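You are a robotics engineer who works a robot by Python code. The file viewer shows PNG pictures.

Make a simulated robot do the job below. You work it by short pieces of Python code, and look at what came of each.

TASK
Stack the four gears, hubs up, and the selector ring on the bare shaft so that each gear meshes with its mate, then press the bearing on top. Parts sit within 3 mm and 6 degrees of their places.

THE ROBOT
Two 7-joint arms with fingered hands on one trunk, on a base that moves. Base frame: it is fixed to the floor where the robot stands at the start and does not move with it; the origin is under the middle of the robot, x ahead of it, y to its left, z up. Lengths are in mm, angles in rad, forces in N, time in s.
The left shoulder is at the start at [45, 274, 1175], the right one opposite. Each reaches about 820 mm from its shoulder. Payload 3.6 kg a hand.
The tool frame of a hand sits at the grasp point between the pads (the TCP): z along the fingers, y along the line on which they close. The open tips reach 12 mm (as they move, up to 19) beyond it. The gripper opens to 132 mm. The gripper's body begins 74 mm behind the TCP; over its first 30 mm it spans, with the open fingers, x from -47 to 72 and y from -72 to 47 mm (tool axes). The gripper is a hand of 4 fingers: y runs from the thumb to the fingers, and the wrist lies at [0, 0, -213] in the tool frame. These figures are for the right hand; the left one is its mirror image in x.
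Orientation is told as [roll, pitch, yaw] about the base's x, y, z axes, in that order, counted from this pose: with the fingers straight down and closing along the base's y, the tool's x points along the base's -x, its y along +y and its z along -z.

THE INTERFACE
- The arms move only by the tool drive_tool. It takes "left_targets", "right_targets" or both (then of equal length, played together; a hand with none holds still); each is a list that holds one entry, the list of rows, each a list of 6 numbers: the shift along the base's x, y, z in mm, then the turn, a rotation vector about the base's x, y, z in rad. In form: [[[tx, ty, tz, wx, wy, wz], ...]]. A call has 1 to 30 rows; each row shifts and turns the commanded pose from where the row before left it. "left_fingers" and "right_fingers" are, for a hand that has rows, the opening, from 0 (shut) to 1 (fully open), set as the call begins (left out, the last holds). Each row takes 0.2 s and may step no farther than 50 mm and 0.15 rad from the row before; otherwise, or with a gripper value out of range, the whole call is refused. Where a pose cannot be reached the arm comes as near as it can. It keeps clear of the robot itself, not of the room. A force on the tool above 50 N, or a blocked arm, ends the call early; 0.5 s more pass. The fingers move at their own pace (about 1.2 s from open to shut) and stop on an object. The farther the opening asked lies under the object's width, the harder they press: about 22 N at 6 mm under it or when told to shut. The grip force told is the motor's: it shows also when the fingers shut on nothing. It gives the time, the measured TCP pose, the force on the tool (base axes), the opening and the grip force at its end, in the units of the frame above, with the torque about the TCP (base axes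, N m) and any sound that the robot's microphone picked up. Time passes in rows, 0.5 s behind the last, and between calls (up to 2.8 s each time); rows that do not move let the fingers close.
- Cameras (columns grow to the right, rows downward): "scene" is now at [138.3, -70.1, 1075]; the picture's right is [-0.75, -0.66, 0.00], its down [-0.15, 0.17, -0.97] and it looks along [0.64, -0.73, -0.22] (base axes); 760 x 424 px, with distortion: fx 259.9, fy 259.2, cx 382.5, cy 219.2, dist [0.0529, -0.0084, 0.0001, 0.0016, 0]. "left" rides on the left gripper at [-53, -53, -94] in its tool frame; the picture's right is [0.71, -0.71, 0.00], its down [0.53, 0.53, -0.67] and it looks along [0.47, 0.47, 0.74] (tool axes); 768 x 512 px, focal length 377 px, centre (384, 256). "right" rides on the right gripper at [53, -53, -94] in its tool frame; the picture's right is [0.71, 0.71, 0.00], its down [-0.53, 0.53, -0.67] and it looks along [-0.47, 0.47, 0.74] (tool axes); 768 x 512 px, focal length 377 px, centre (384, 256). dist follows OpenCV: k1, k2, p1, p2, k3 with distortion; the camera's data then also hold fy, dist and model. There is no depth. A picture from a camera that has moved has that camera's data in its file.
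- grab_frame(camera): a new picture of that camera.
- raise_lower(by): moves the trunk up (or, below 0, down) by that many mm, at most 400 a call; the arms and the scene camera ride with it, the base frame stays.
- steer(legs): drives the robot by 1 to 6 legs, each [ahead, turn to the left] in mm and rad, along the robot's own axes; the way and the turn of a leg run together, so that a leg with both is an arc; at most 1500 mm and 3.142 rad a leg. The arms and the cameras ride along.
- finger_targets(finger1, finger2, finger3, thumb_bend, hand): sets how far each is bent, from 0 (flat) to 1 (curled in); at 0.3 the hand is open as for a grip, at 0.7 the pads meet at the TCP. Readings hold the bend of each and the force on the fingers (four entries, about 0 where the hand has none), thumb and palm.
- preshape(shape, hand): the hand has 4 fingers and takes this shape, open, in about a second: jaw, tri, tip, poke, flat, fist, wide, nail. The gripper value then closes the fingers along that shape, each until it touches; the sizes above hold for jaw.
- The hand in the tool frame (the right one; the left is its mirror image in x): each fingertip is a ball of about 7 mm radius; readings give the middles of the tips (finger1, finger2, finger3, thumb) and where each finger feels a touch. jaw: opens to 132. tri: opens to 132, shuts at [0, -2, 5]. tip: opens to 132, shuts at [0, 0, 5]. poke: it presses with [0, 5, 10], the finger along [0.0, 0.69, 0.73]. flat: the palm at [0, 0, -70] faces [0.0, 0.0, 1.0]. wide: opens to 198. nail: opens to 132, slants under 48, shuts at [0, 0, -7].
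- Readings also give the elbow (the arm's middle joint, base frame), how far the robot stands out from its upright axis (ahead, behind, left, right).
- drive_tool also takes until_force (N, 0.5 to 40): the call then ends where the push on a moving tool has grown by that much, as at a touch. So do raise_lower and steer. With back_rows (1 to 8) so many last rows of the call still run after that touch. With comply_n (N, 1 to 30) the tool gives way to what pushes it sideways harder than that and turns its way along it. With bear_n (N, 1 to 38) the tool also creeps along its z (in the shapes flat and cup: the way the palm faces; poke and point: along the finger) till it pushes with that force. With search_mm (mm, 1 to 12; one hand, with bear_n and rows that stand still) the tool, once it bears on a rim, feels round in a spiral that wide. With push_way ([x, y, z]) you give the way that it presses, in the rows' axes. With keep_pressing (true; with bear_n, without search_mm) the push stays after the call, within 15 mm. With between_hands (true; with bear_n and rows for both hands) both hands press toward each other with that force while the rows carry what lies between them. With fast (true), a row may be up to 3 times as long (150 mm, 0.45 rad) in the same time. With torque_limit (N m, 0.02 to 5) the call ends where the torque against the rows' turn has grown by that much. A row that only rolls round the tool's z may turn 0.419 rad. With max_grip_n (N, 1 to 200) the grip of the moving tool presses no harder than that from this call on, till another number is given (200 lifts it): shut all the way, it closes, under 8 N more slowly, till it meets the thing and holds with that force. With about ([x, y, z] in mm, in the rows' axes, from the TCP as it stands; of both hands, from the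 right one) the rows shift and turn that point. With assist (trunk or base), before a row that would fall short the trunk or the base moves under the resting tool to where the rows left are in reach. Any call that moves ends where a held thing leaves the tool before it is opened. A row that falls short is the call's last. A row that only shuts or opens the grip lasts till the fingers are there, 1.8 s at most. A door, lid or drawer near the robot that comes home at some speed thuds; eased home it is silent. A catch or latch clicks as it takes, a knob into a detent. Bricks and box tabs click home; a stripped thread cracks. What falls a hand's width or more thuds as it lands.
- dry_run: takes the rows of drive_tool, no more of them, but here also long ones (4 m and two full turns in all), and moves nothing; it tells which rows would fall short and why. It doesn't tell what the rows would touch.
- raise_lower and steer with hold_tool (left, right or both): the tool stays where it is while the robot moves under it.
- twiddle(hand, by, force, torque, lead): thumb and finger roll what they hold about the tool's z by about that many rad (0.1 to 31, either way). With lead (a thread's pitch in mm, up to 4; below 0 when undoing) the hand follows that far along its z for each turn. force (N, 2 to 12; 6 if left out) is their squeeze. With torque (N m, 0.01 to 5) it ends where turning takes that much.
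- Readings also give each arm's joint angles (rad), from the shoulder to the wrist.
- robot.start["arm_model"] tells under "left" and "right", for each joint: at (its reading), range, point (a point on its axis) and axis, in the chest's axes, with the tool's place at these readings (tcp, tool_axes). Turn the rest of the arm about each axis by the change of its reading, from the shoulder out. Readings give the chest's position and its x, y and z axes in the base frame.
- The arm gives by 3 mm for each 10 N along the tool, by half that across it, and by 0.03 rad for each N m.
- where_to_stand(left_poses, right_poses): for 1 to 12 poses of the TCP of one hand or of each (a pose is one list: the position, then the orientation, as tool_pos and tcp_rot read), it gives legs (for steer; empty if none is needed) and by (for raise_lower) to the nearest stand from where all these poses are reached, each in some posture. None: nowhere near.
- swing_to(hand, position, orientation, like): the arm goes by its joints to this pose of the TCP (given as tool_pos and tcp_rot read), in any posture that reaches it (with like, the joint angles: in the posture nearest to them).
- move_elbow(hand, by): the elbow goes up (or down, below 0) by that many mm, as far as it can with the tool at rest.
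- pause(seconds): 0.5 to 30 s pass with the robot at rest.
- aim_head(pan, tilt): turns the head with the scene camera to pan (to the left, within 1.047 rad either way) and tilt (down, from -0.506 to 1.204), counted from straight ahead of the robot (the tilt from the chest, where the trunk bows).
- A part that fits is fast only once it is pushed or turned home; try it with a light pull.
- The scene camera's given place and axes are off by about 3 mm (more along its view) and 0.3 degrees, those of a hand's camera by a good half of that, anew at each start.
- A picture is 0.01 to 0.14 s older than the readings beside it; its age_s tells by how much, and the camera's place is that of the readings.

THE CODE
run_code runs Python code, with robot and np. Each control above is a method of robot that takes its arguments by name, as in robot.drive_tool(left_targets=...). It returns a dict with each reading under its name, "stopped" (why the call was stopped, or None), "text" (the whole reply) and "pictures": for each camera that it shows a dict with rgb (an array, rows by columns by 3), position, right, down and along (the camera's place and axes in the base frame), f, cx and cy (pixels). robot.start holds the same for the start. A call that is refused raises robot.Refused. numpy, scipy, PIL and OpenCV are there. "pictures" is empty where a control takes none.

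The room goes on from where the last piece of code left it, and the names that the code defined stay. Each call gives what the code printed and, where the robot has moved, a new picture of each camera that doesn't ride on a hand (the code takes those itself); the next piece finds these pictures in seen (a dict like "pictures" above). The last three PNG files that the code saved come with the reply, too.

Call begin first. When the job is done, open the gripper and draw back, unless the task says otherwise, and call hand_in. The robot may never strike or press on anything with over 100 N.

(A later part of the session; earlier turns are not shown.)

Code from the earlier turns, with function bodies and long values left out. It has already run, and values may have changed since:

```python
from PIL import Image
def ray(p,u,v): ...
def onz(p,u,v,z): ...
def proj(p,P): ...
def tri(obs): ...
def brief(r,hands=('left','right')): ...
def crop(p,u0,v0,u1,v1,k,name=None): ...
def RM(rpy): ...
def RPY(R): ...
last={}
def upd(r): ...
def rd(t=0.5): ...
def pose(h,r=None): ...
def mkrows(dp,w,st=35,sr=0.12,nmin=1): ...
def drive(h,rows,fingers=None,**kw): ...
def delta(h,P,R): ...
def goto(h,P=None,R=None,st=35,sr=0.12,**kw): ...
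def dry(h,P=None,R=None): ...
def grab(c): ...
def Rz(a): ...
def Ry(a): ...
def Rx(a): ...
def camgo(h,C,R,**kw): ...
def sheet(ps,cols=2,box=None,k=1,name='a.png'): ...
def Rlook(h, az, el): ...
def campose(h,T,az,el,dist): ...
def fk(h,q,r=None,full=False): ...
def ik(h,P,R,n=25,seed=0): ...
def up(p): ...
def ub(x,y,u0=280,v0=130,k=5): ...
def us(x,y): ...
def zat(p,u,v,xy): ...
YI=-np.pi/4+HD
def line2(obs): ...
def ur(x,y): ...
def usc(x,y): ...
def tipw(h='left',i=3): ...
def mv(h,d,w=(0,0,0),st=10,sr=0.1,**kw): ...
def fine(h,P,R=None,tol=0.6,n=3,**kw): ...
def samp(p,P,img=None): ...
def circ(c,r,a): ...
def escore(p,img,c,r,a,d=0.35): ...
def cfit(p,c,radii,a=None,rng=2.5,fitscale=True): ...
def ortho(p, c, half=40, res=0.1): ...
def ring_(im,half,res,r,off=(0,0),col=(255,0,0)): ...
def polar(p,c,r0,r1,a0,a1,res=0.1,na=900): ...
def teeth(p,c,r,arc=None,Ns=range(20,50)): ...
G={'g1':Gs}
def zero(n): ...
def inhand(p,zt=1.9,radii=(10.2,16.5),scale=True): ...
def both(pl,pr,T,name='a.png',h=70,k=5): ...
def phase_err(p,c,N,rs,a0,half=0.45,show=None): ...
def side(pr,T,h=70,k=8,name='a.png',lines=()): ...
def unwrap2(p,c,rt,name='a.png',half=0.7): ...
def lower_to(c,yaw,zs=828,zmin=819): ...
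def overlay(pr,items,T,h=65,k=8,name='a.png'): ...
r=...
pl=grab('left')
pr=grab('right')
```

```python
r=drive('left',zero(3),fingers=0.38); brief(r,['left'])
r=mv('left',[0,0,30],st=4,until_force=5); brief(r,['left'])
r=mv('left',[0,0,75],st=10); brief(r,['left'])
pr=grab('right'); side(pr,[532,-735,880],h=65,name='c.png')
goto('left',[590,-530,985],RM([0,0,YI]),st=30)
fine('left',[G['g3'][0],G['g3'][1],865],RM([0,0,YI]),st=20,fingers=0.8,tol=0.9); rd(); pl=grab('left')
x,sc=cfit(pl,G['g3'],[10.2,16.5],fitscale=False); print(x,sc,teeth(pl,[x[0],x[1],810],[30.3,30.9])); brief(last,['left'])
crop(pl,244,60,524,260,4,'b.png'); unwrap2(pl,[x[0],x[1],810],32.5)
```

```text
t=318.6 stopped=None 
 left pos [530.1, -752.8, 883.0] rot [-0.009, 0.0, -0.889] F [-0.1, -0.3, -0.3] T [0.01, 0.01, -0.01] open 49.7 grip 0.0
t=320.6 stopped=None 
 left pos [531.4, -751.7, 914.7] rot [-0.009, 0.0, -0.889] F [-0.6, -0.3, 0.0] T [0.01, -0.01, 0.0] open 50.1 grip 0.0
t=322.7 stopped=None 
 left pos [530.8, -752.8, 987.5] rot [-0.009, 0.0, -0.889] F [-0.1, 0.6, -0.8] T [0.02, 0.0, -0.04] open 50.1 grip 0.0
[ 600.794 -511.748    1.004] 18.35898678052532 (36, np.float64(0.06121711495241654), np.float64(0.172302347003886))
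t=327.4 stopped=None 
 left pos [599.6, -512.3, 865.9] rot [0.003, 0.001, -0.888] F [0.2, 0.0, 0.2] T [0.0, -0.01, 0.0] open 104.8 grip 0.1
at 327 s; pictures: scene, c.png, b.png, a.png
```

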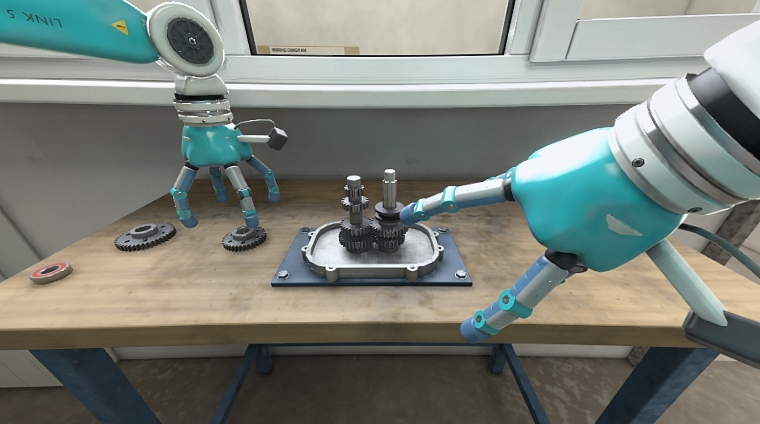

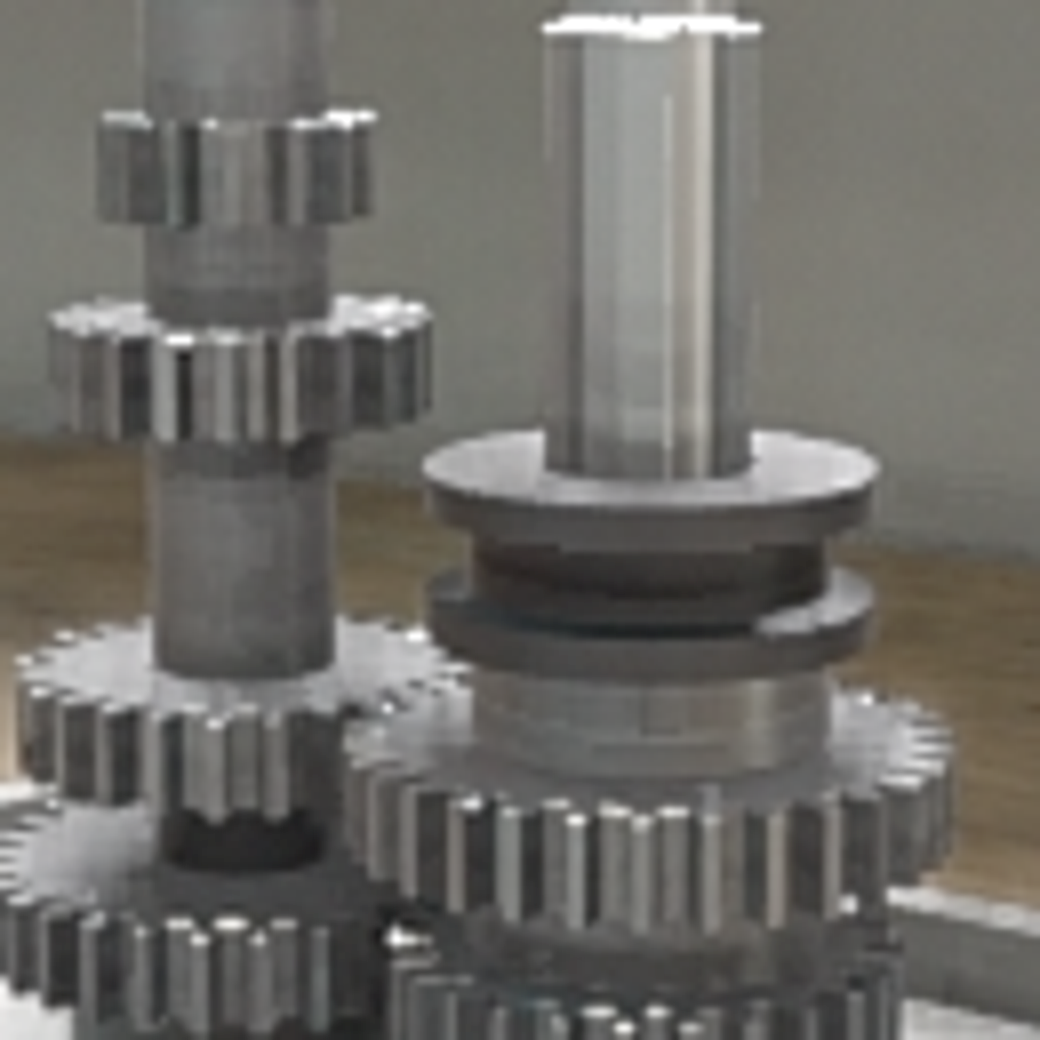

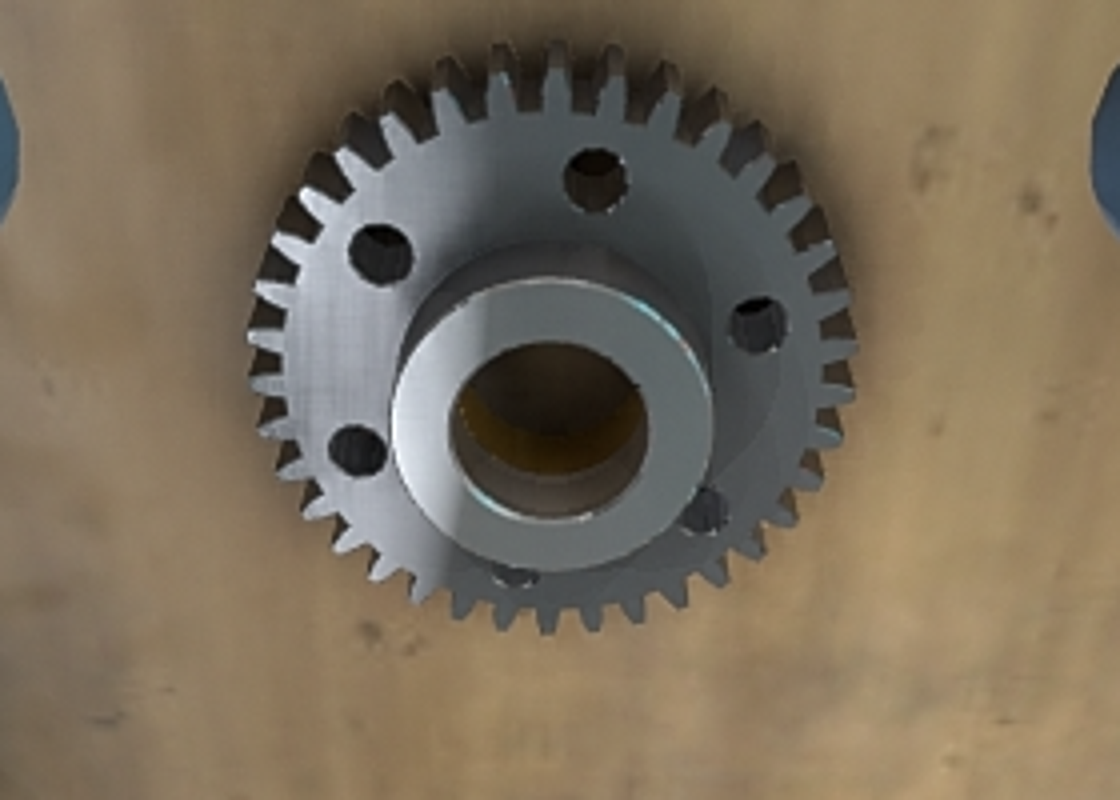

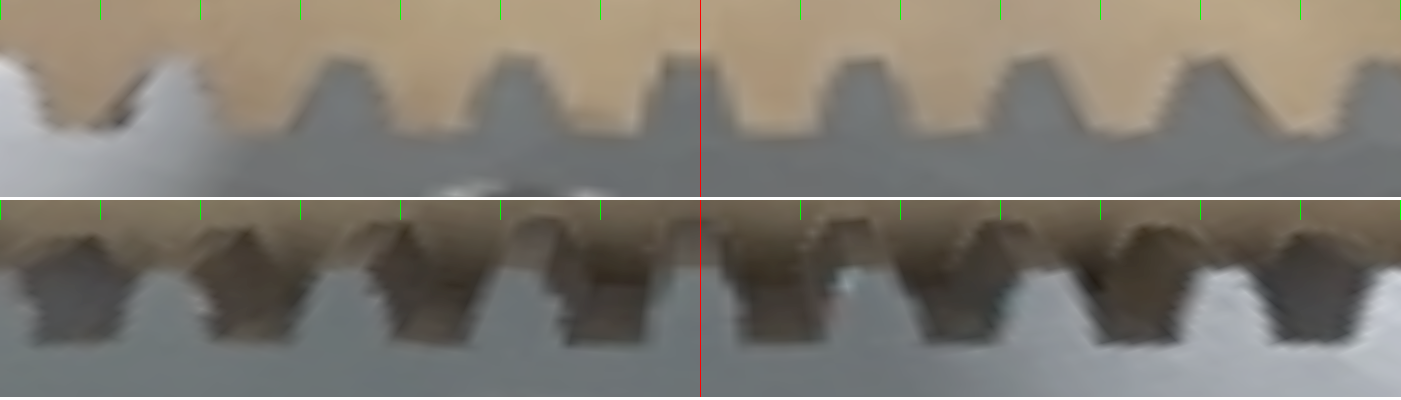

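```python
G['g3']=np.array([x[0],x[1],820])
r=drive('left',zero(2),fingers=0.33)
r=lower_to(G['g3'],YI+0.077)
pl=grab('left'); crop(pl,244,130,524,330,4,'a.png'); print(inhand(pl))
```

```text
[600.4, -511.1, 830.0] [0.002, -0.005, -0.819]
STOP stopped in row 15 (left hand): the force on the tool changed by as much as was asked; the commanded pose now lies on the row's line, as far along as the tool got
t=335.9 stopped=stopped in row 15 (left hand): the force on the tool changed by as much as was asked; the commanded pose now lies on the row's line, as far along as the tool got 
 left pos [600.6, -511.6, 823.3] rot [0.002, -0.003, -0.819] F [-0.6, -0.4, 2.5] T [0.02, 0.04, 0.0] open 45.0 grip 0.1
[0.0, 0.1, 2.2, 0.0, 0.1, 0.0] [[-28.1, -0.3, 4.3], [0.0, 28.4, 5.2], [27.5, 0.2, 4.8], [0.2, -28.7, 5.3]] [None, None, [27.1, -0.5, 12.8], None]
(array([ 601.04 , -512.062,  819.957]), array([-0.628, -0.001,  3.345]), np.float64(0.9850388919267672))
at 336 s; pictures: scene, a.png
```

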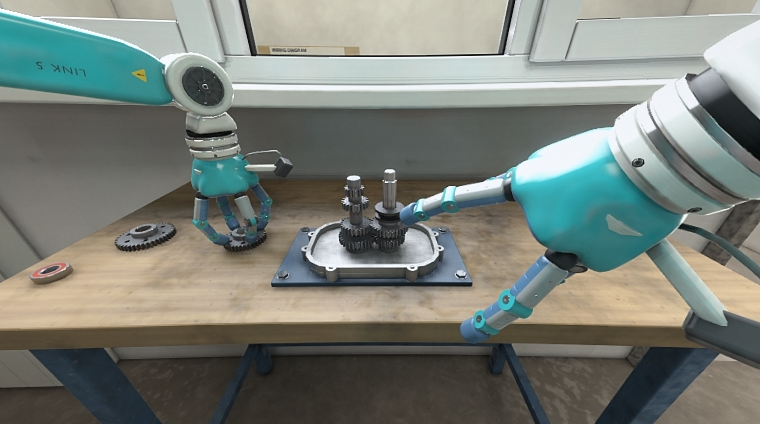

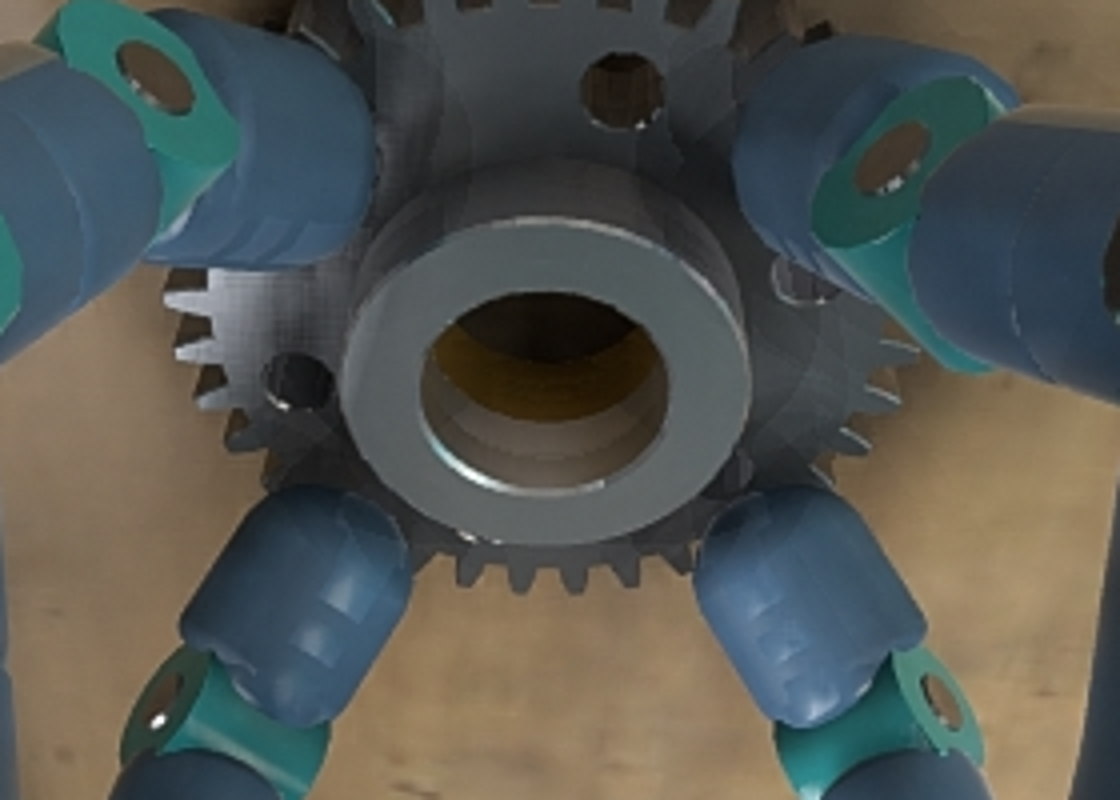

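```python
r=drive('left',zero(3),fingers=0.27); brief(r,['left']); print(r['left_finger forces'],r['left_fingertips'])
r=mv('left',[0,0,-1.5],st=0.3,until_force=2); brief(r,['left']); print(r['left_finger forces'],r['left_fingertips'])
r=drive('left',zero(8),fingers=0.0,max_grip_n=17); brief(r,['left']); print(r['left_finger forces'],r['left_fingertips'],r.get('left_touch'))
r=mv('left',[0,0,12],st=2); rd(3); brief(last,['left']); print(last['left_mean force'],last['left_finger forces'],last['left_fingertips'],last.get('left_touch'))
pl=grab('left'); crop(pl,244,110,524,310,4,'a.png'); print(inhand(pl))
```

```text
t=337.4 stopped=None 
 left pos [600.0, -510.8, 822.2] rot [0.0, -0.005, -0.819] F [0.1, -0.5, -0.1] T [0.0, -0.01, 0.01] open 37.7 grip 7.7
[5.1, 3.8, 4.3, 0.0, 4.4, 0.0] [[-22.3, -0.6, 3.9], [-0.5, 20.8, 2.8], [20.7, 0.0, 3.0], [-0.3, -23.9, 3.4]]
t=339.0 stopped=None 
 left pos [599.9, -510.9, 822.0] rot [0.002, -0.005, -0.819] F [1.0, -0.6, 1.1] T [0.01, -0.01, -0.01] open 37.1 grip 6.6
[4.7, 3.5, 3.6, 0.0, 4.0, 0.1] [[-22.3, -0.6, 3.9], [-0.2, 21.0, 3.8], [20.7, 0.0, 3.0], [0.2, -22.0, 4.0]]
t=341.1 stopped=None 
 left pos [600.7, -511.4, 819.9] rot [0.0, -0.005, -0.819] F [-0.3, -0.1, 0.8] T [0.0, 0.03, -0.03] open 37.5 grip 17.4
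[13.3, 10.5, 11.3, 0.0, 12.3, 0.1] [[-22.4, 0.1, 3.5], [-0.3, 18.7, 2.5], [19.1, 0.4, 3.5], [-0.2, -22.4, 3.8]] [[-17.5, -1.5, 2.6], [-0.9, 15.9, 2.5], [14.9, -0.8, 3.0], [-1.1, -17.6, 2.4]]
t=345.8 stopped=None 
 left pos [600.8, -511.1, 833.3] rot [0.002, -0.005, -0.819] F [0.0, -0.2, -2.9] T [-0.01, -0.03, 0.04] open 37.7 grip 17.1
[0.04, 0.1, -2.31] [15.3, 10.1, 10.3, 0.1, 14.5, 0.0] [[-22.4, 0.1, 3.5], [-0.3, 19.9, 3.7], [19.2, -0.7, 3.6], [-0.2, -22.4, 3.8]] [[-18.0, -1.0, 3.0], [-1.1, 16.0, 3.4], [16.4, -0.6, 2.8], [-1.1, -17.8, 3.5]]
(array([ 601.361, -513.762,  831.898]), array([-2.321, -1.411,  1.411]), np.float64(1.0052922678650638))
at 346 s; pictures: scene, a.png
```

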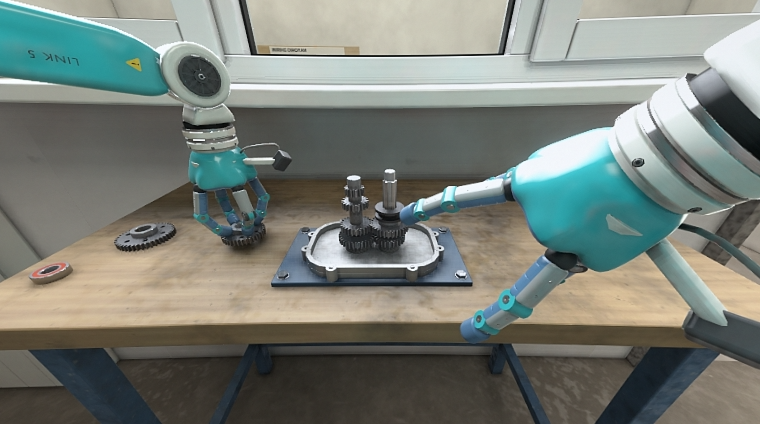

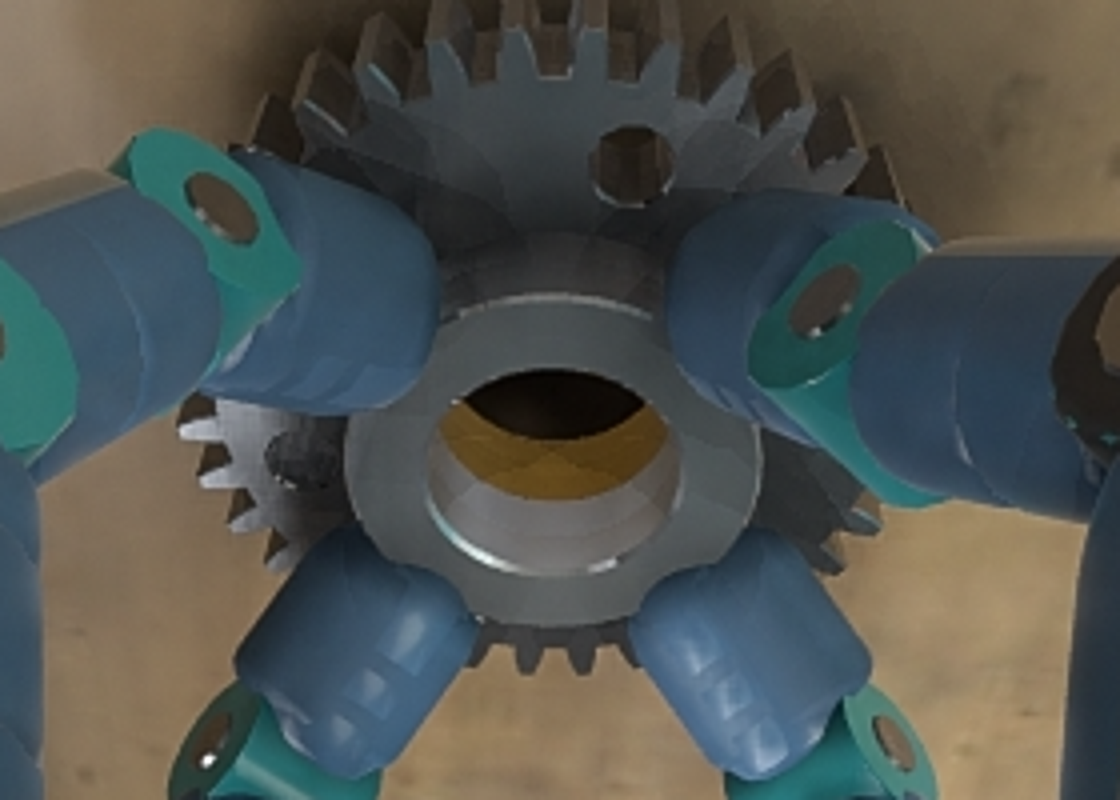

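```python
goto('left',[595,-520,990],None,st=22)
goto('left',[532,-749.2,990],RM([0,0,YI]),st=22)
r=fine('left',[532,-749.2,967],RM([0,0,YI]),st=5,tol=0.9); brief(last,['left']); print(last['left_finger forces'],last['left_fingertips'])
pl=grab('left'); pr=grab('right'); both(pl,pr,[532,-751,945])
```

```text
t=354.8 stopped=None 
 left pos [532.2, -749.6, 967.4] rot [0.001, -0.003, -0.892] F [1.1, 0.0, -2.9] T [0.0, -0.02, 0.01] open 37.9 grip 17.1
[15.2, 9.4, 8.8, 0.0, 14.7, 0.0] [[-22.4, 0.1, 3.5], [-0.3, 19.9, 3.7], [19.2, -0.7, 3.6], [-0.7, -21.0, 3.3]]
at 355 s; pictures: scene, a.png
```

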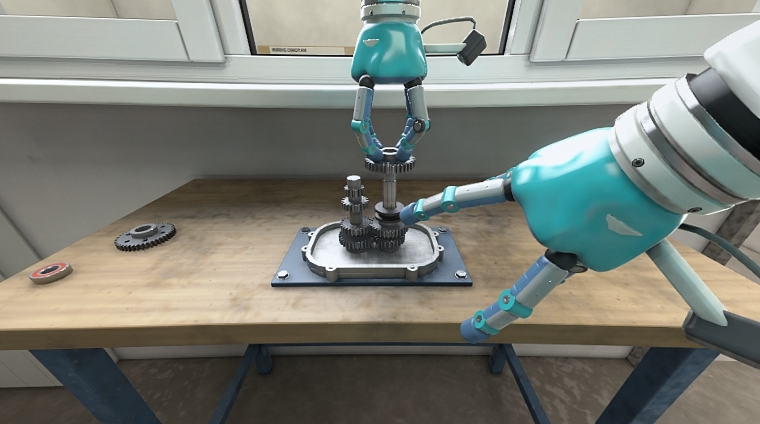

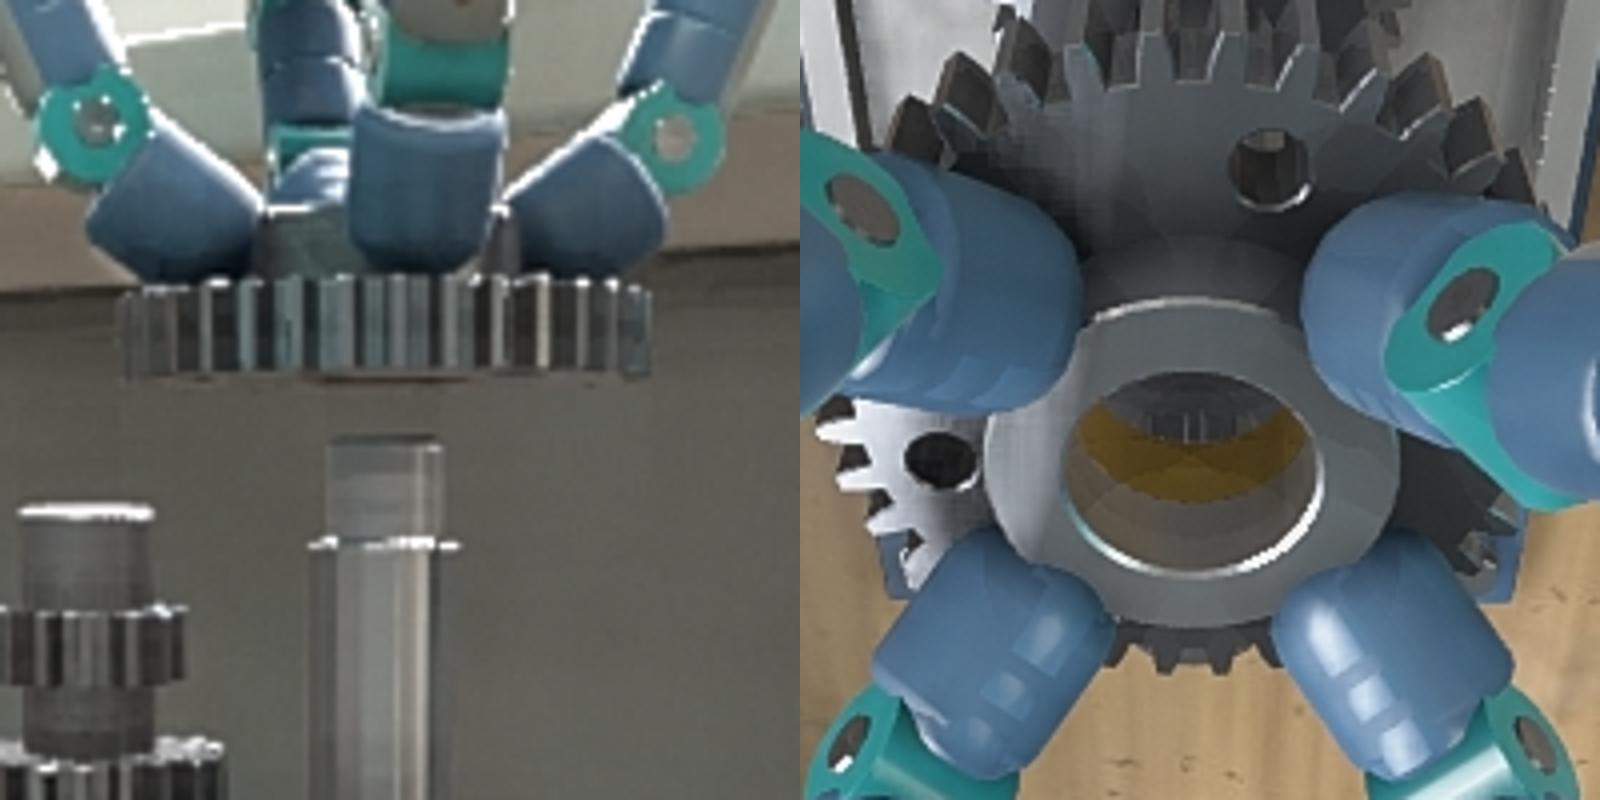

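```python
r=mv('left',[0,0,-15],st=2,until_force=4); brief(r,['left'])
if not r['stopped']: r=mv('left',[0,0,-13],st=1,until_force=4); brief(r,['left'])
if not r['stopped']: r=mv('left',[0,0,-17],st=1.5,until_force=5); brief(r,['left'])
if not r['stopped']: r=mv('left',[0,0,-20],st=0.7,until_force=5); brief(r,['left'])
print(r['left_fingertips'],r['left_finger forces'])
pl=grab('left'); pr=grab('right'); both(pl,pr,[532,-745,900],h=65)
```

```text
t=356.9 stopped=None 
 left pos [531.9, -751.0, 951.2] rot [0.001, -0.003, -0.892] F [-0.7, 0.3, -2.8] T [0.04, -0.01, 0.01] open 37.9 grip 16.9
t=360.0 stopped=None 
 left pos [532.2, -749.8, 939.4] rot [0.001, -0.003, -0.892] F [-0.3, 0.2, -2.9] T [-0.01, -0.05, 0.01] open 38.0 grip 16.8
t=362.9 stopped=None 
 left pos [532.0, -749.5, 922.4] rot [0.001, -0.003, -0.892] F [0.5, 0.5, -1.7] T [-0.01, 0.02, -0.01] open 37.8 grip 17.3
STOP stopped in row 26 (left hand): the force on the tool changed by as much as was asked; the commanded pose now lies on the row's line, as far along as the tool got
t=368.7 stopped=stopped in row 26 (left hand): the force on the tool changed by as much as was asked; the commanded pose now lies on the row's line, as far along as the tool got 
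 left pos [531.8, -750.8, 905.7] rot [0.001, -0.003, -0.892] F [1.1, -0.5, 0.7] T [-0.01, 0.01, -0.01] open 37.7 grip 17.2
[[-21.4, -0.3, 3.1], [-0.3, 20.8, 2.7], [21.1, 0.7, 2.8], [-0.7, -21.0, 3.3]] [14.3, 10.5, 10.7, 0.0, 13.7, 0.0]
at 369 s; pictures: scene, a.png
```

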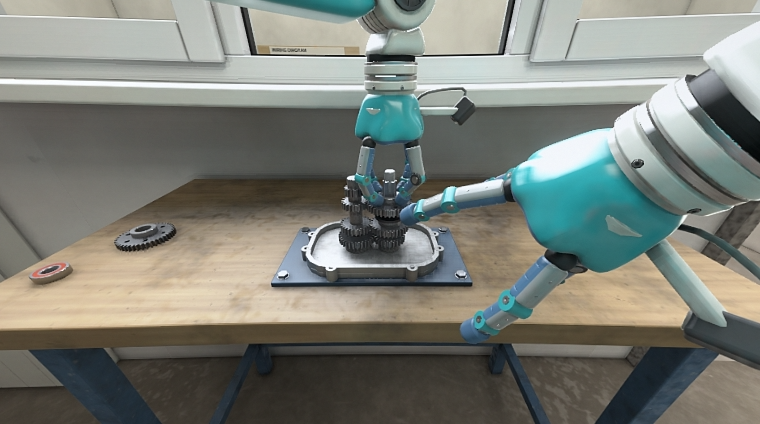

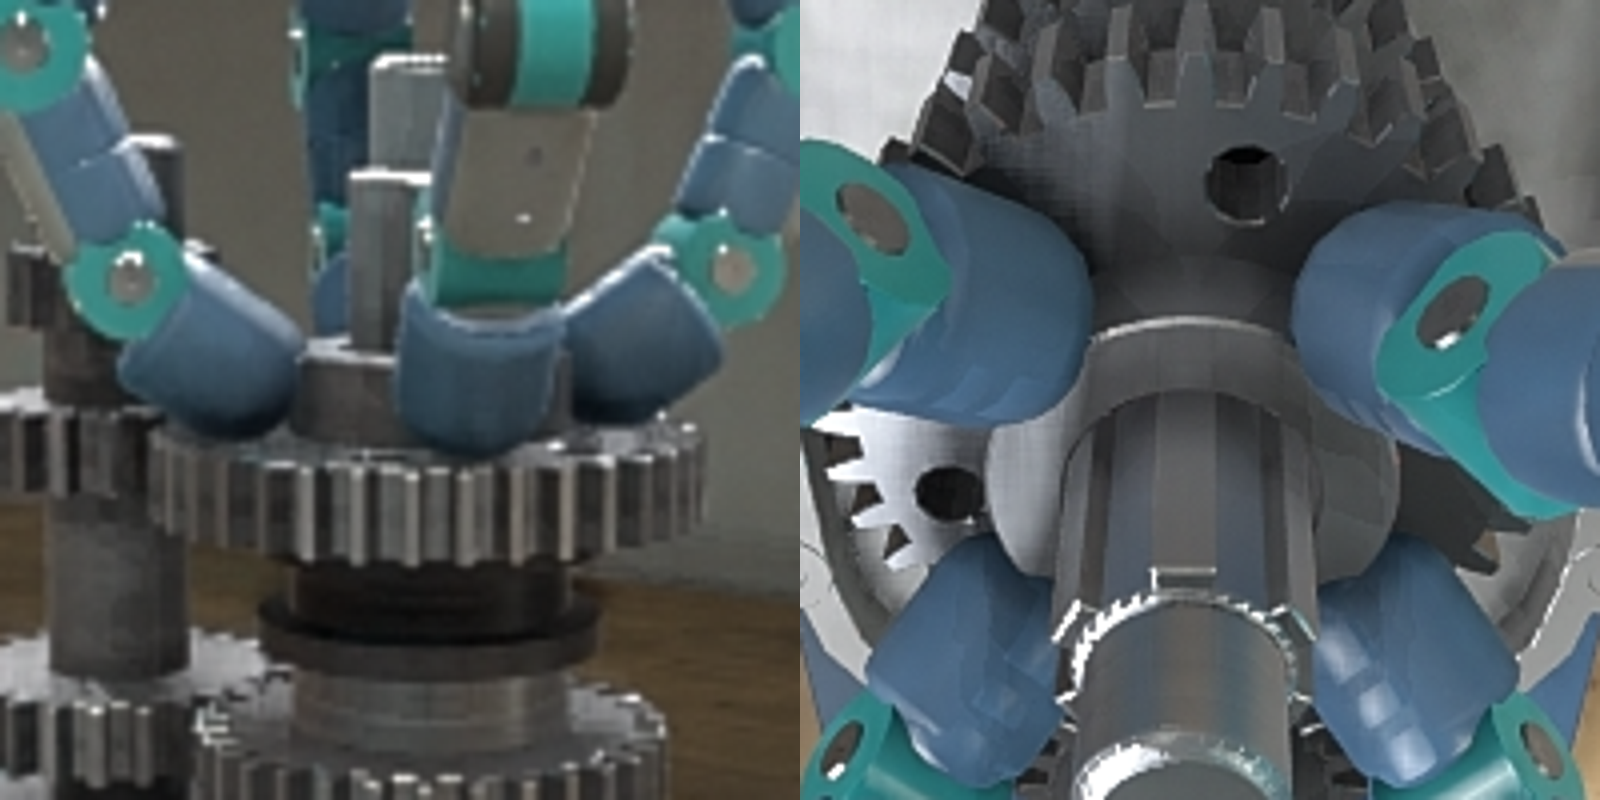

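```python
r=drive('left',zero(3),fingers=0.36); brief(r,['left'])
r=mv('left',[0,0,25],st=4,until_force=5); brief(r,['left'])
r=mv('left',[0,0,50],st=10); brief(r,['left'])
pr=grab('right'); side(pr,[532,-735,890],h=65,name='c.png')
goto('left',[520,-735,985],RM([0,0,YI-1.45]),fingers=0.9)
goto('left',[545,-722,965],RM([0,0,YI-1.45]),st=10); rd(); pl=grab('left'); brief(last,['left'])
im=ortho(pl,[534,-730,895.5],45,.08); im=(255*(im/255.)**0.7).astype(np.uint8); Image.fromarray(im).save('a.png')
```

```text
t=370.0 stopped=None 
 left pos [531.1, -750.1, 905.9] rot [0.001, -0.003, -0.892] F [0.3, 0.3, 0.8] T [-0.01, 0.01, -0.02] open 45.8 grip 0.0
t=371.8 stopped=None 
 left pos [531.8, -749.3, 932.2] rot [0.001, -0.005, -0.892] F [-0.5, -0.6, -1.0] T [-0.03, -0.02, -0.04] open 47.9 grip 0.1
t=373.2 stopped=None 
 left pos [532.5, -749.0, 980.9] rot [0.001, -0.003, -0.892] F [0.5, 0.5, -0.4] T [-0.03, 0.0, -0.02] open 47.9 grip 0.0
t=377.8 stopped=None 
 left pos [545.3, -720.9, 965.3] rot [-0.003, 0.001, -2.335] F [-0.6, -0.3, 0.3] T [-0.02, 0.0, 0.04] open 119.2 grip 0.0
at 378 s; pictures: scene, c.png, a.png
```

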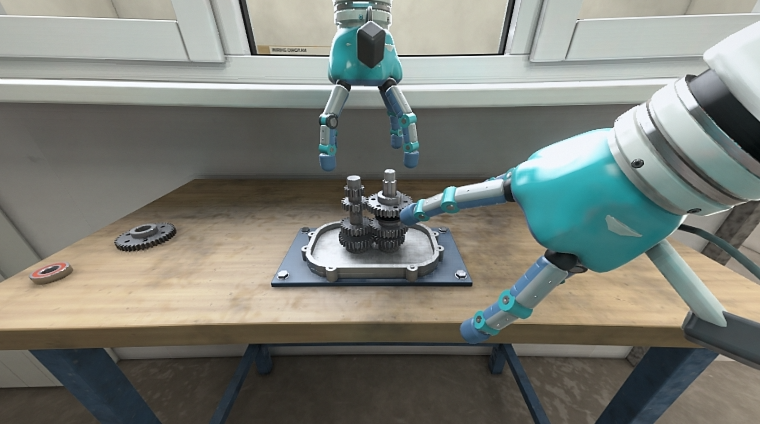

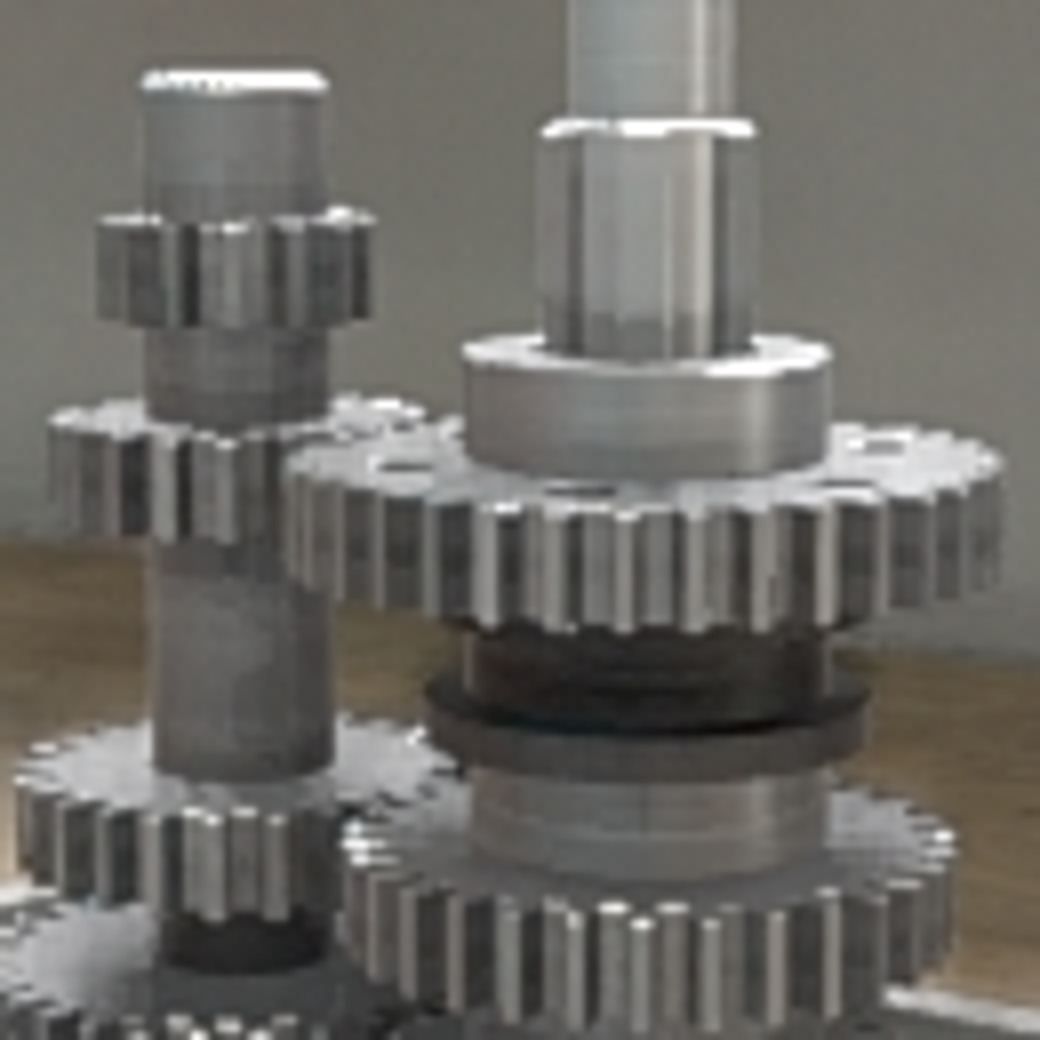

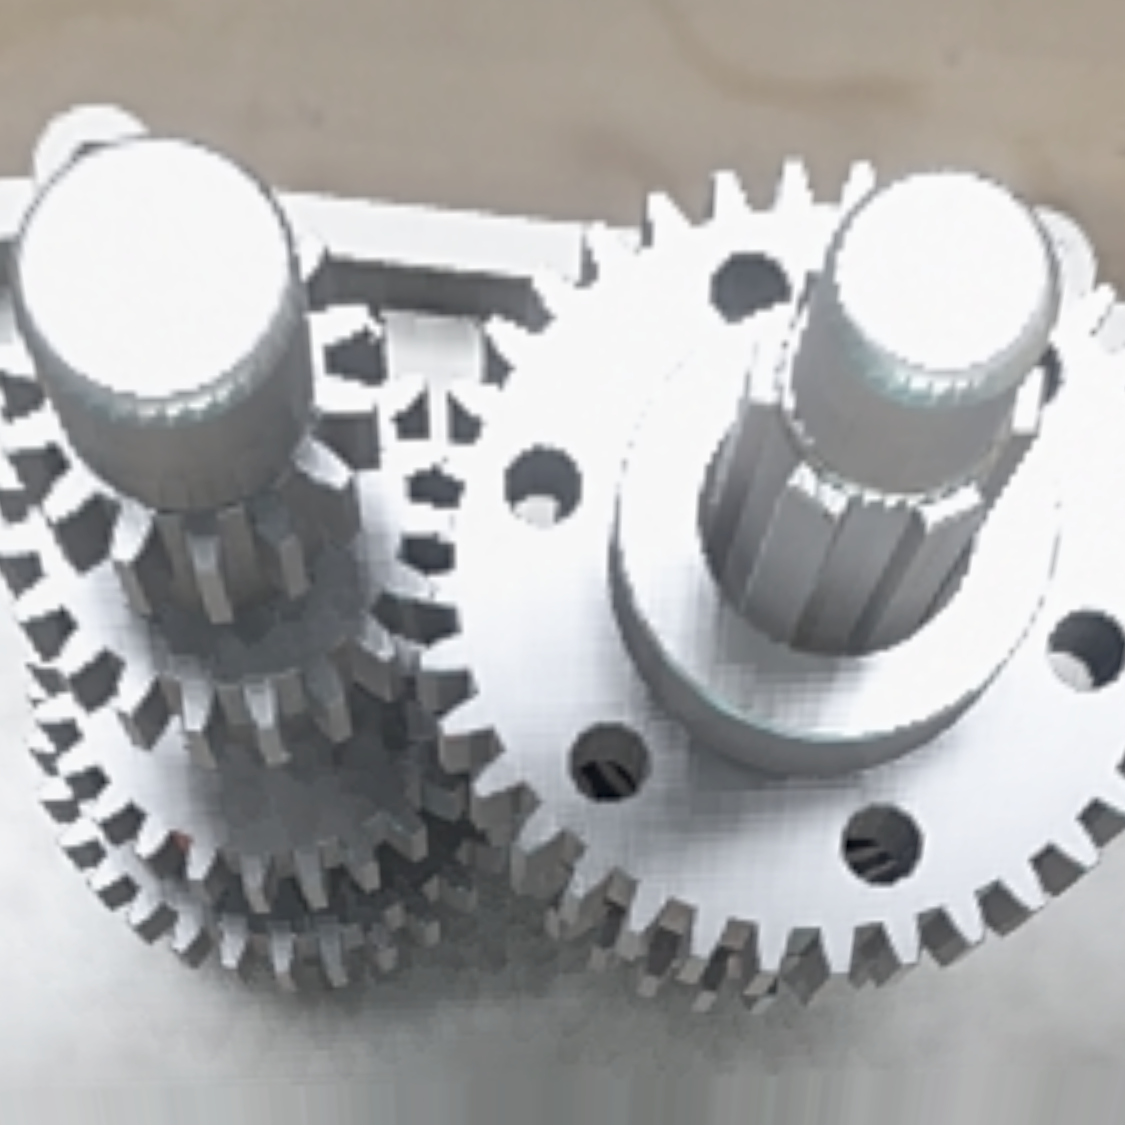

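```python
views=[]
for P_,yaw in (([520,-720,965],YI+1.57),([560,-720,962],YI+1.57),([533,-690,965],YI+0.6)):
    goto('left',[P_[0],P_[1],975],RM([0,0,yaw])); goto('left',P_,None); rd(); views.append(grab('left'))
outs=[]
for p in views+[pl]:
    outs.append(ortho(p,[535.5,-719,895.5],20,.05))
sheet(outs,cols=2)
```

```text
at 390 s; pictures: scene, a.png
```

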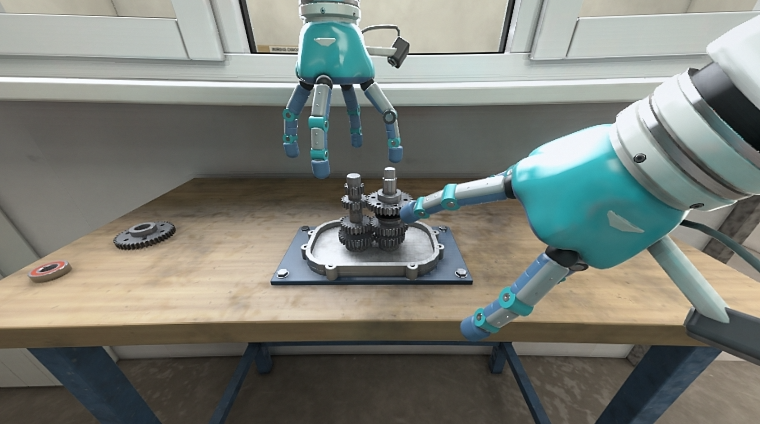

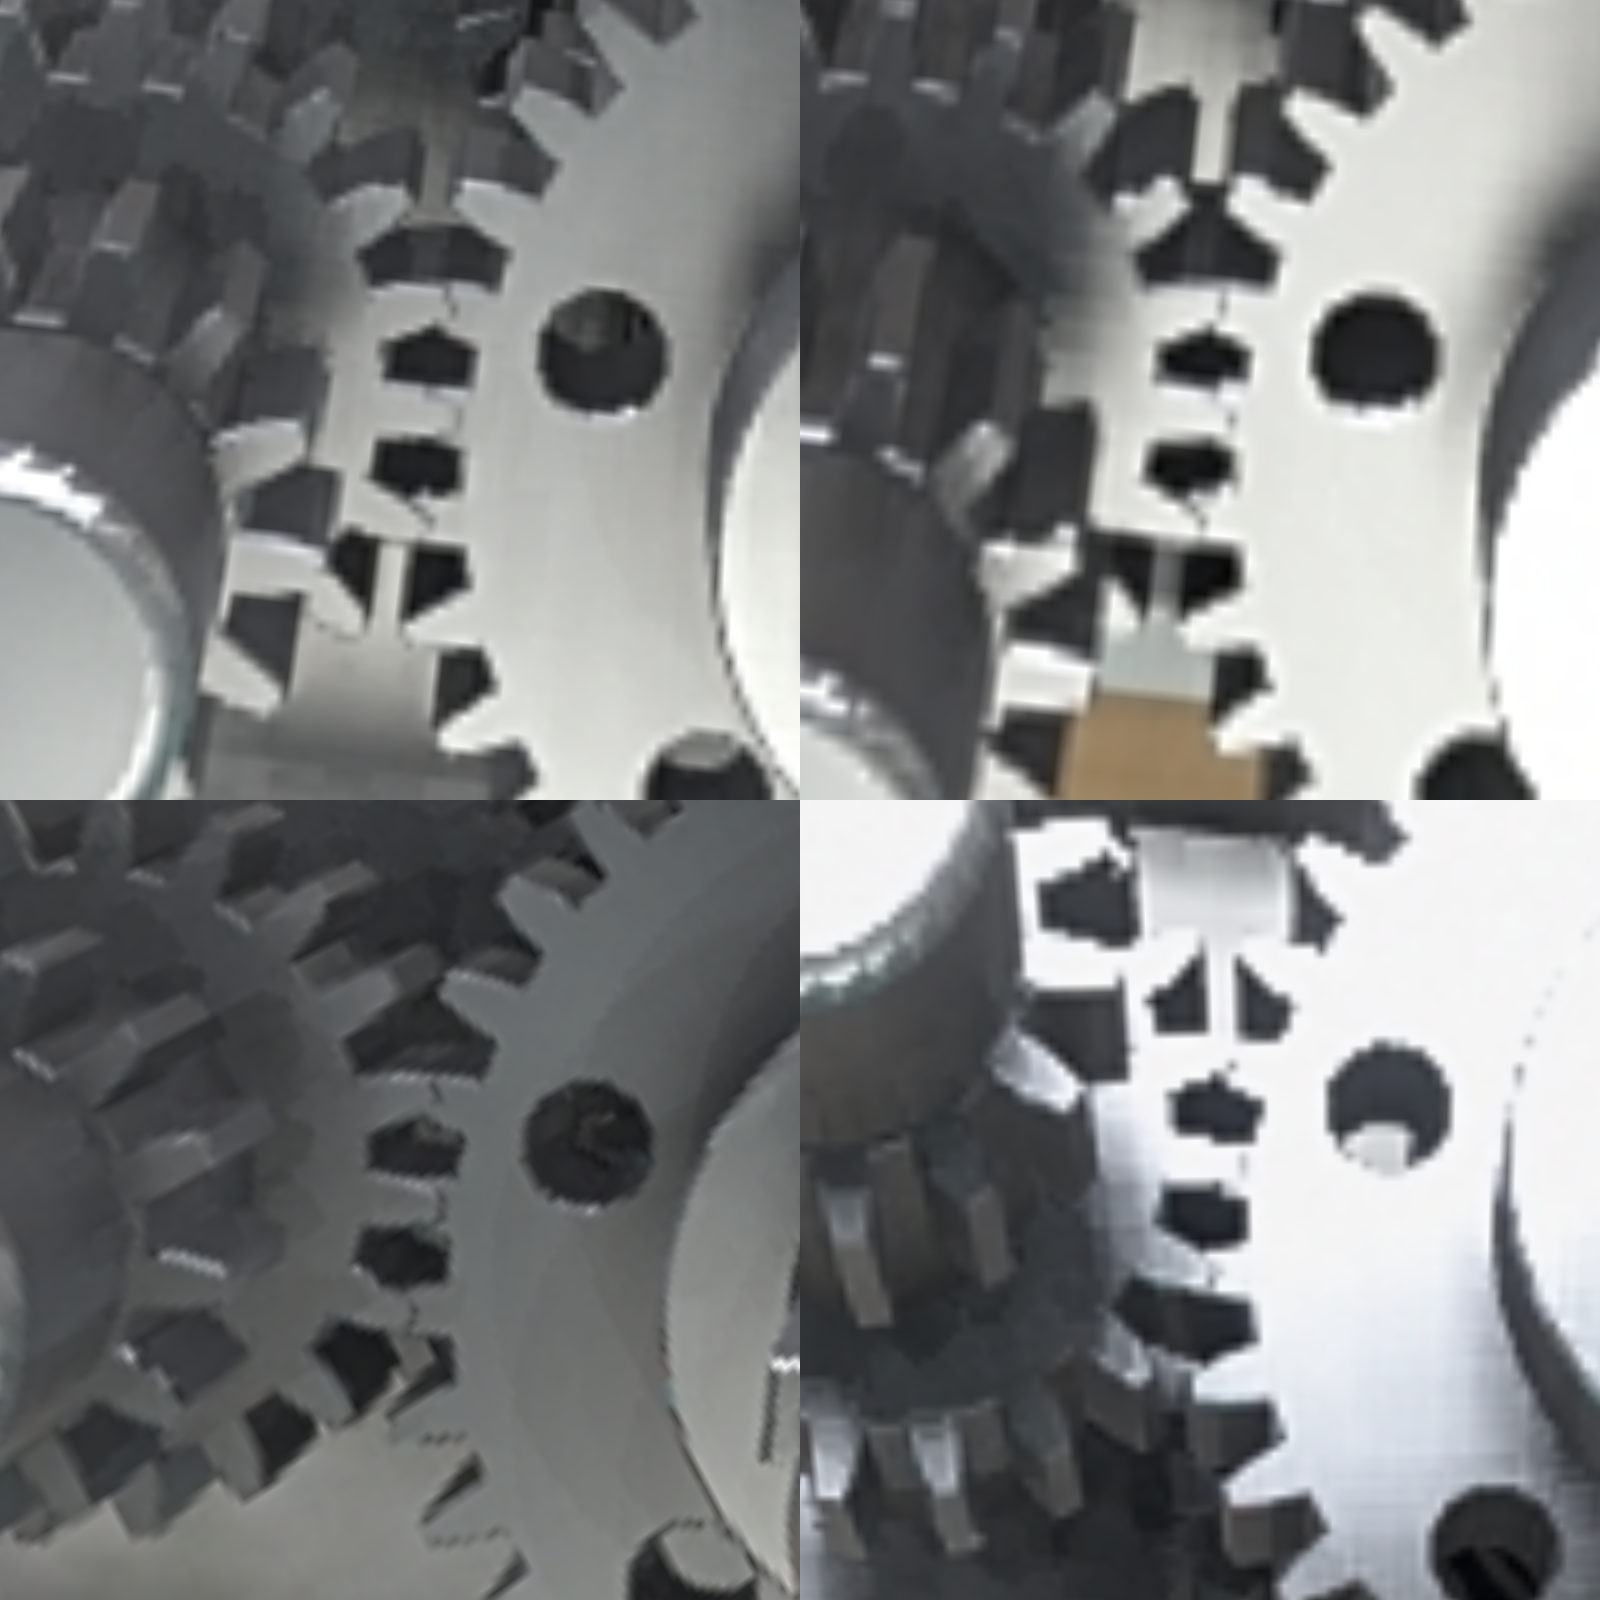

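```python
goto('left',[532,-751,980],RM([0,0,YI+0.04]),fingers=0.36)
fine('left',[532,-751.3,945],RM([0,0,YI+0.04]),st=6,tol=0.9)
r=mv('left',[0,0,-30],st=3,until_force=3); brief(r,['left'])
r=mv('left',[0,0,-10],st=0.6,until_force=2.5); brief(r,['left']); print(r['left_finger forces'])
r=drive('left',zero(8),fingers=0.0,max_grip_n=14); brief(r,['left']); print(r['left_finger forces'],r['left_fingertips'])
plA=grab('left'); prA=grab('right'); both(plA,prA,[532,-745,900],h=65)
```

```text
t=396.7 stopped=None 
 left pos [530.3, -748.4, 915.8] rot [-0.002, 0.005, -0.851] F [0.0, 0.0, 0.1] T [-0.05, -0.01, 0.0] open 47.4 grip 0.1
STOP stopped in row 14 (left hand): the force on the tool changed by as much as was asked; the commanded pose now lies on the row's line, as far along as the tool got
t=400.0 stopped=stopped in row 14 (left hand): the force on the tool changed by as much as was asked; the commanded pose now lies on the row's line, as far along as the tool got 
 left pos [530.3, -749.0, 908.6] rot [0.0, 0.003, -0.851] F [-0.1, 0.2, 2.7] T [0.0, -0.07, 0.02] open 47.8 grip 0.0
[1.7, 0.7, 0.1, 0.0, 0.0, 0.0]
t=402.1 stopped=None 
 left pos [529.4, -750.3, 907.5] rot [-0.002, 0.005, -0.851] F [-0.5, -1.9, -0.5] T [-0.06, 0.0, -0.03] open 32.2 grip 13.9
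[12.2, 12.5, 7.0, 0.1, 11.9, 0.0] [[-22.4, 0.2, 4.4], [0.6, 21.8, 4.0], [19.1, -0.4, 2.3], [-0.4, -18.9, 3.9]]
at 402 s; pictures: scene, a.png
```

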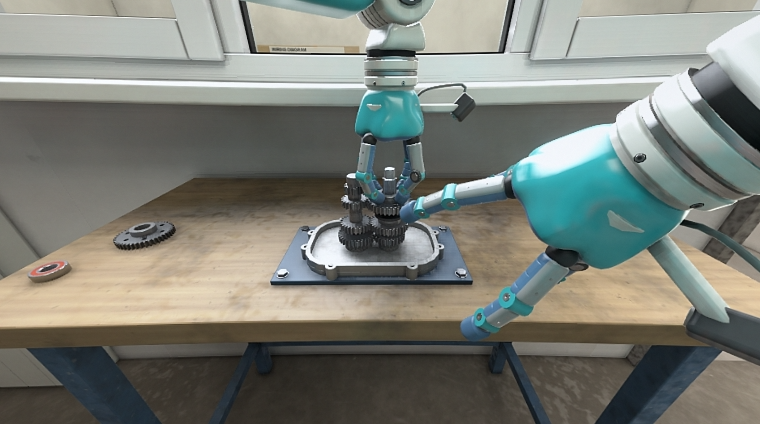

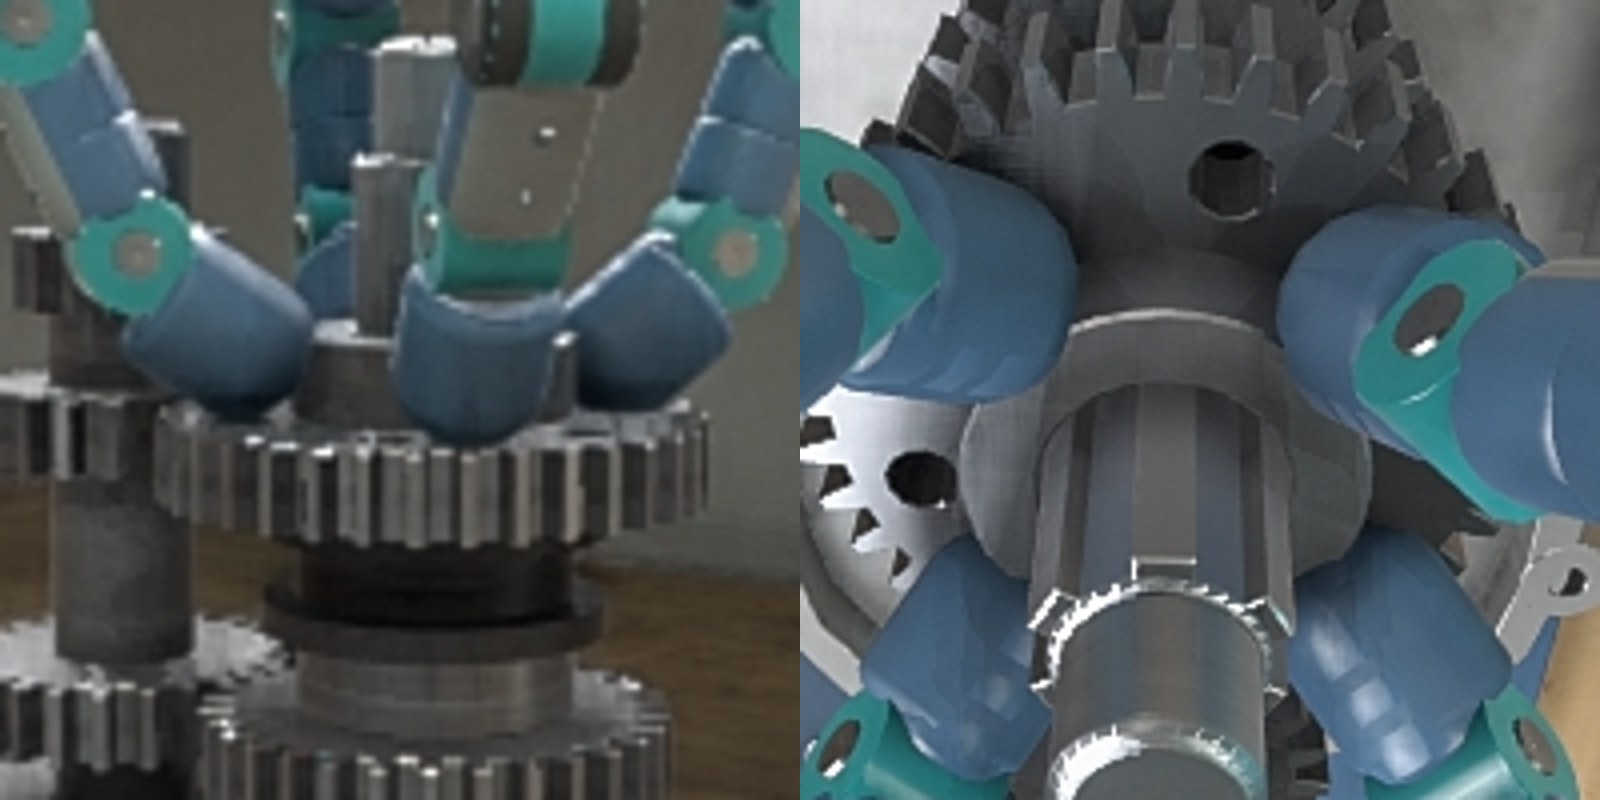

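```python
for i in range(2):
    r=drive('left',[[0.2,-0.1,0,0,0,-0.011]]*4+zero(2),torque_limit=0.15); brief(r,['left']); print(r['left_finger forces'])
    if r['stopped']: break
plB=grab('left'); prB=grab('right'); both(plB,prB,[532,-745,900],h=65)
```

```text
t=403.8 stopped=None 
 left pos [531.7, -750.9, 906.8] rot [-0.005, 0.007, -0.895] F [-1.7, -1.8, 0.3] T [0.01, 0.0, -0.01] open 32.3 grip 14.3
[11.7, 13.8, 8.1, 0.0, 13.0, 0.0]
t=405.5 stopped=None 
 left pos [532.1, -751.1, 906.9] rot [-0.002, 0.004, -0.938] F [-2.9, 0.0, -0.8] T [0.0, 0.03, 0.0] open 32.3 grip 14.0
[10.7, 12.2, 8.7, 0.1, 13.8, 0.0]
at 405 s; pictures: scene, a.png
```

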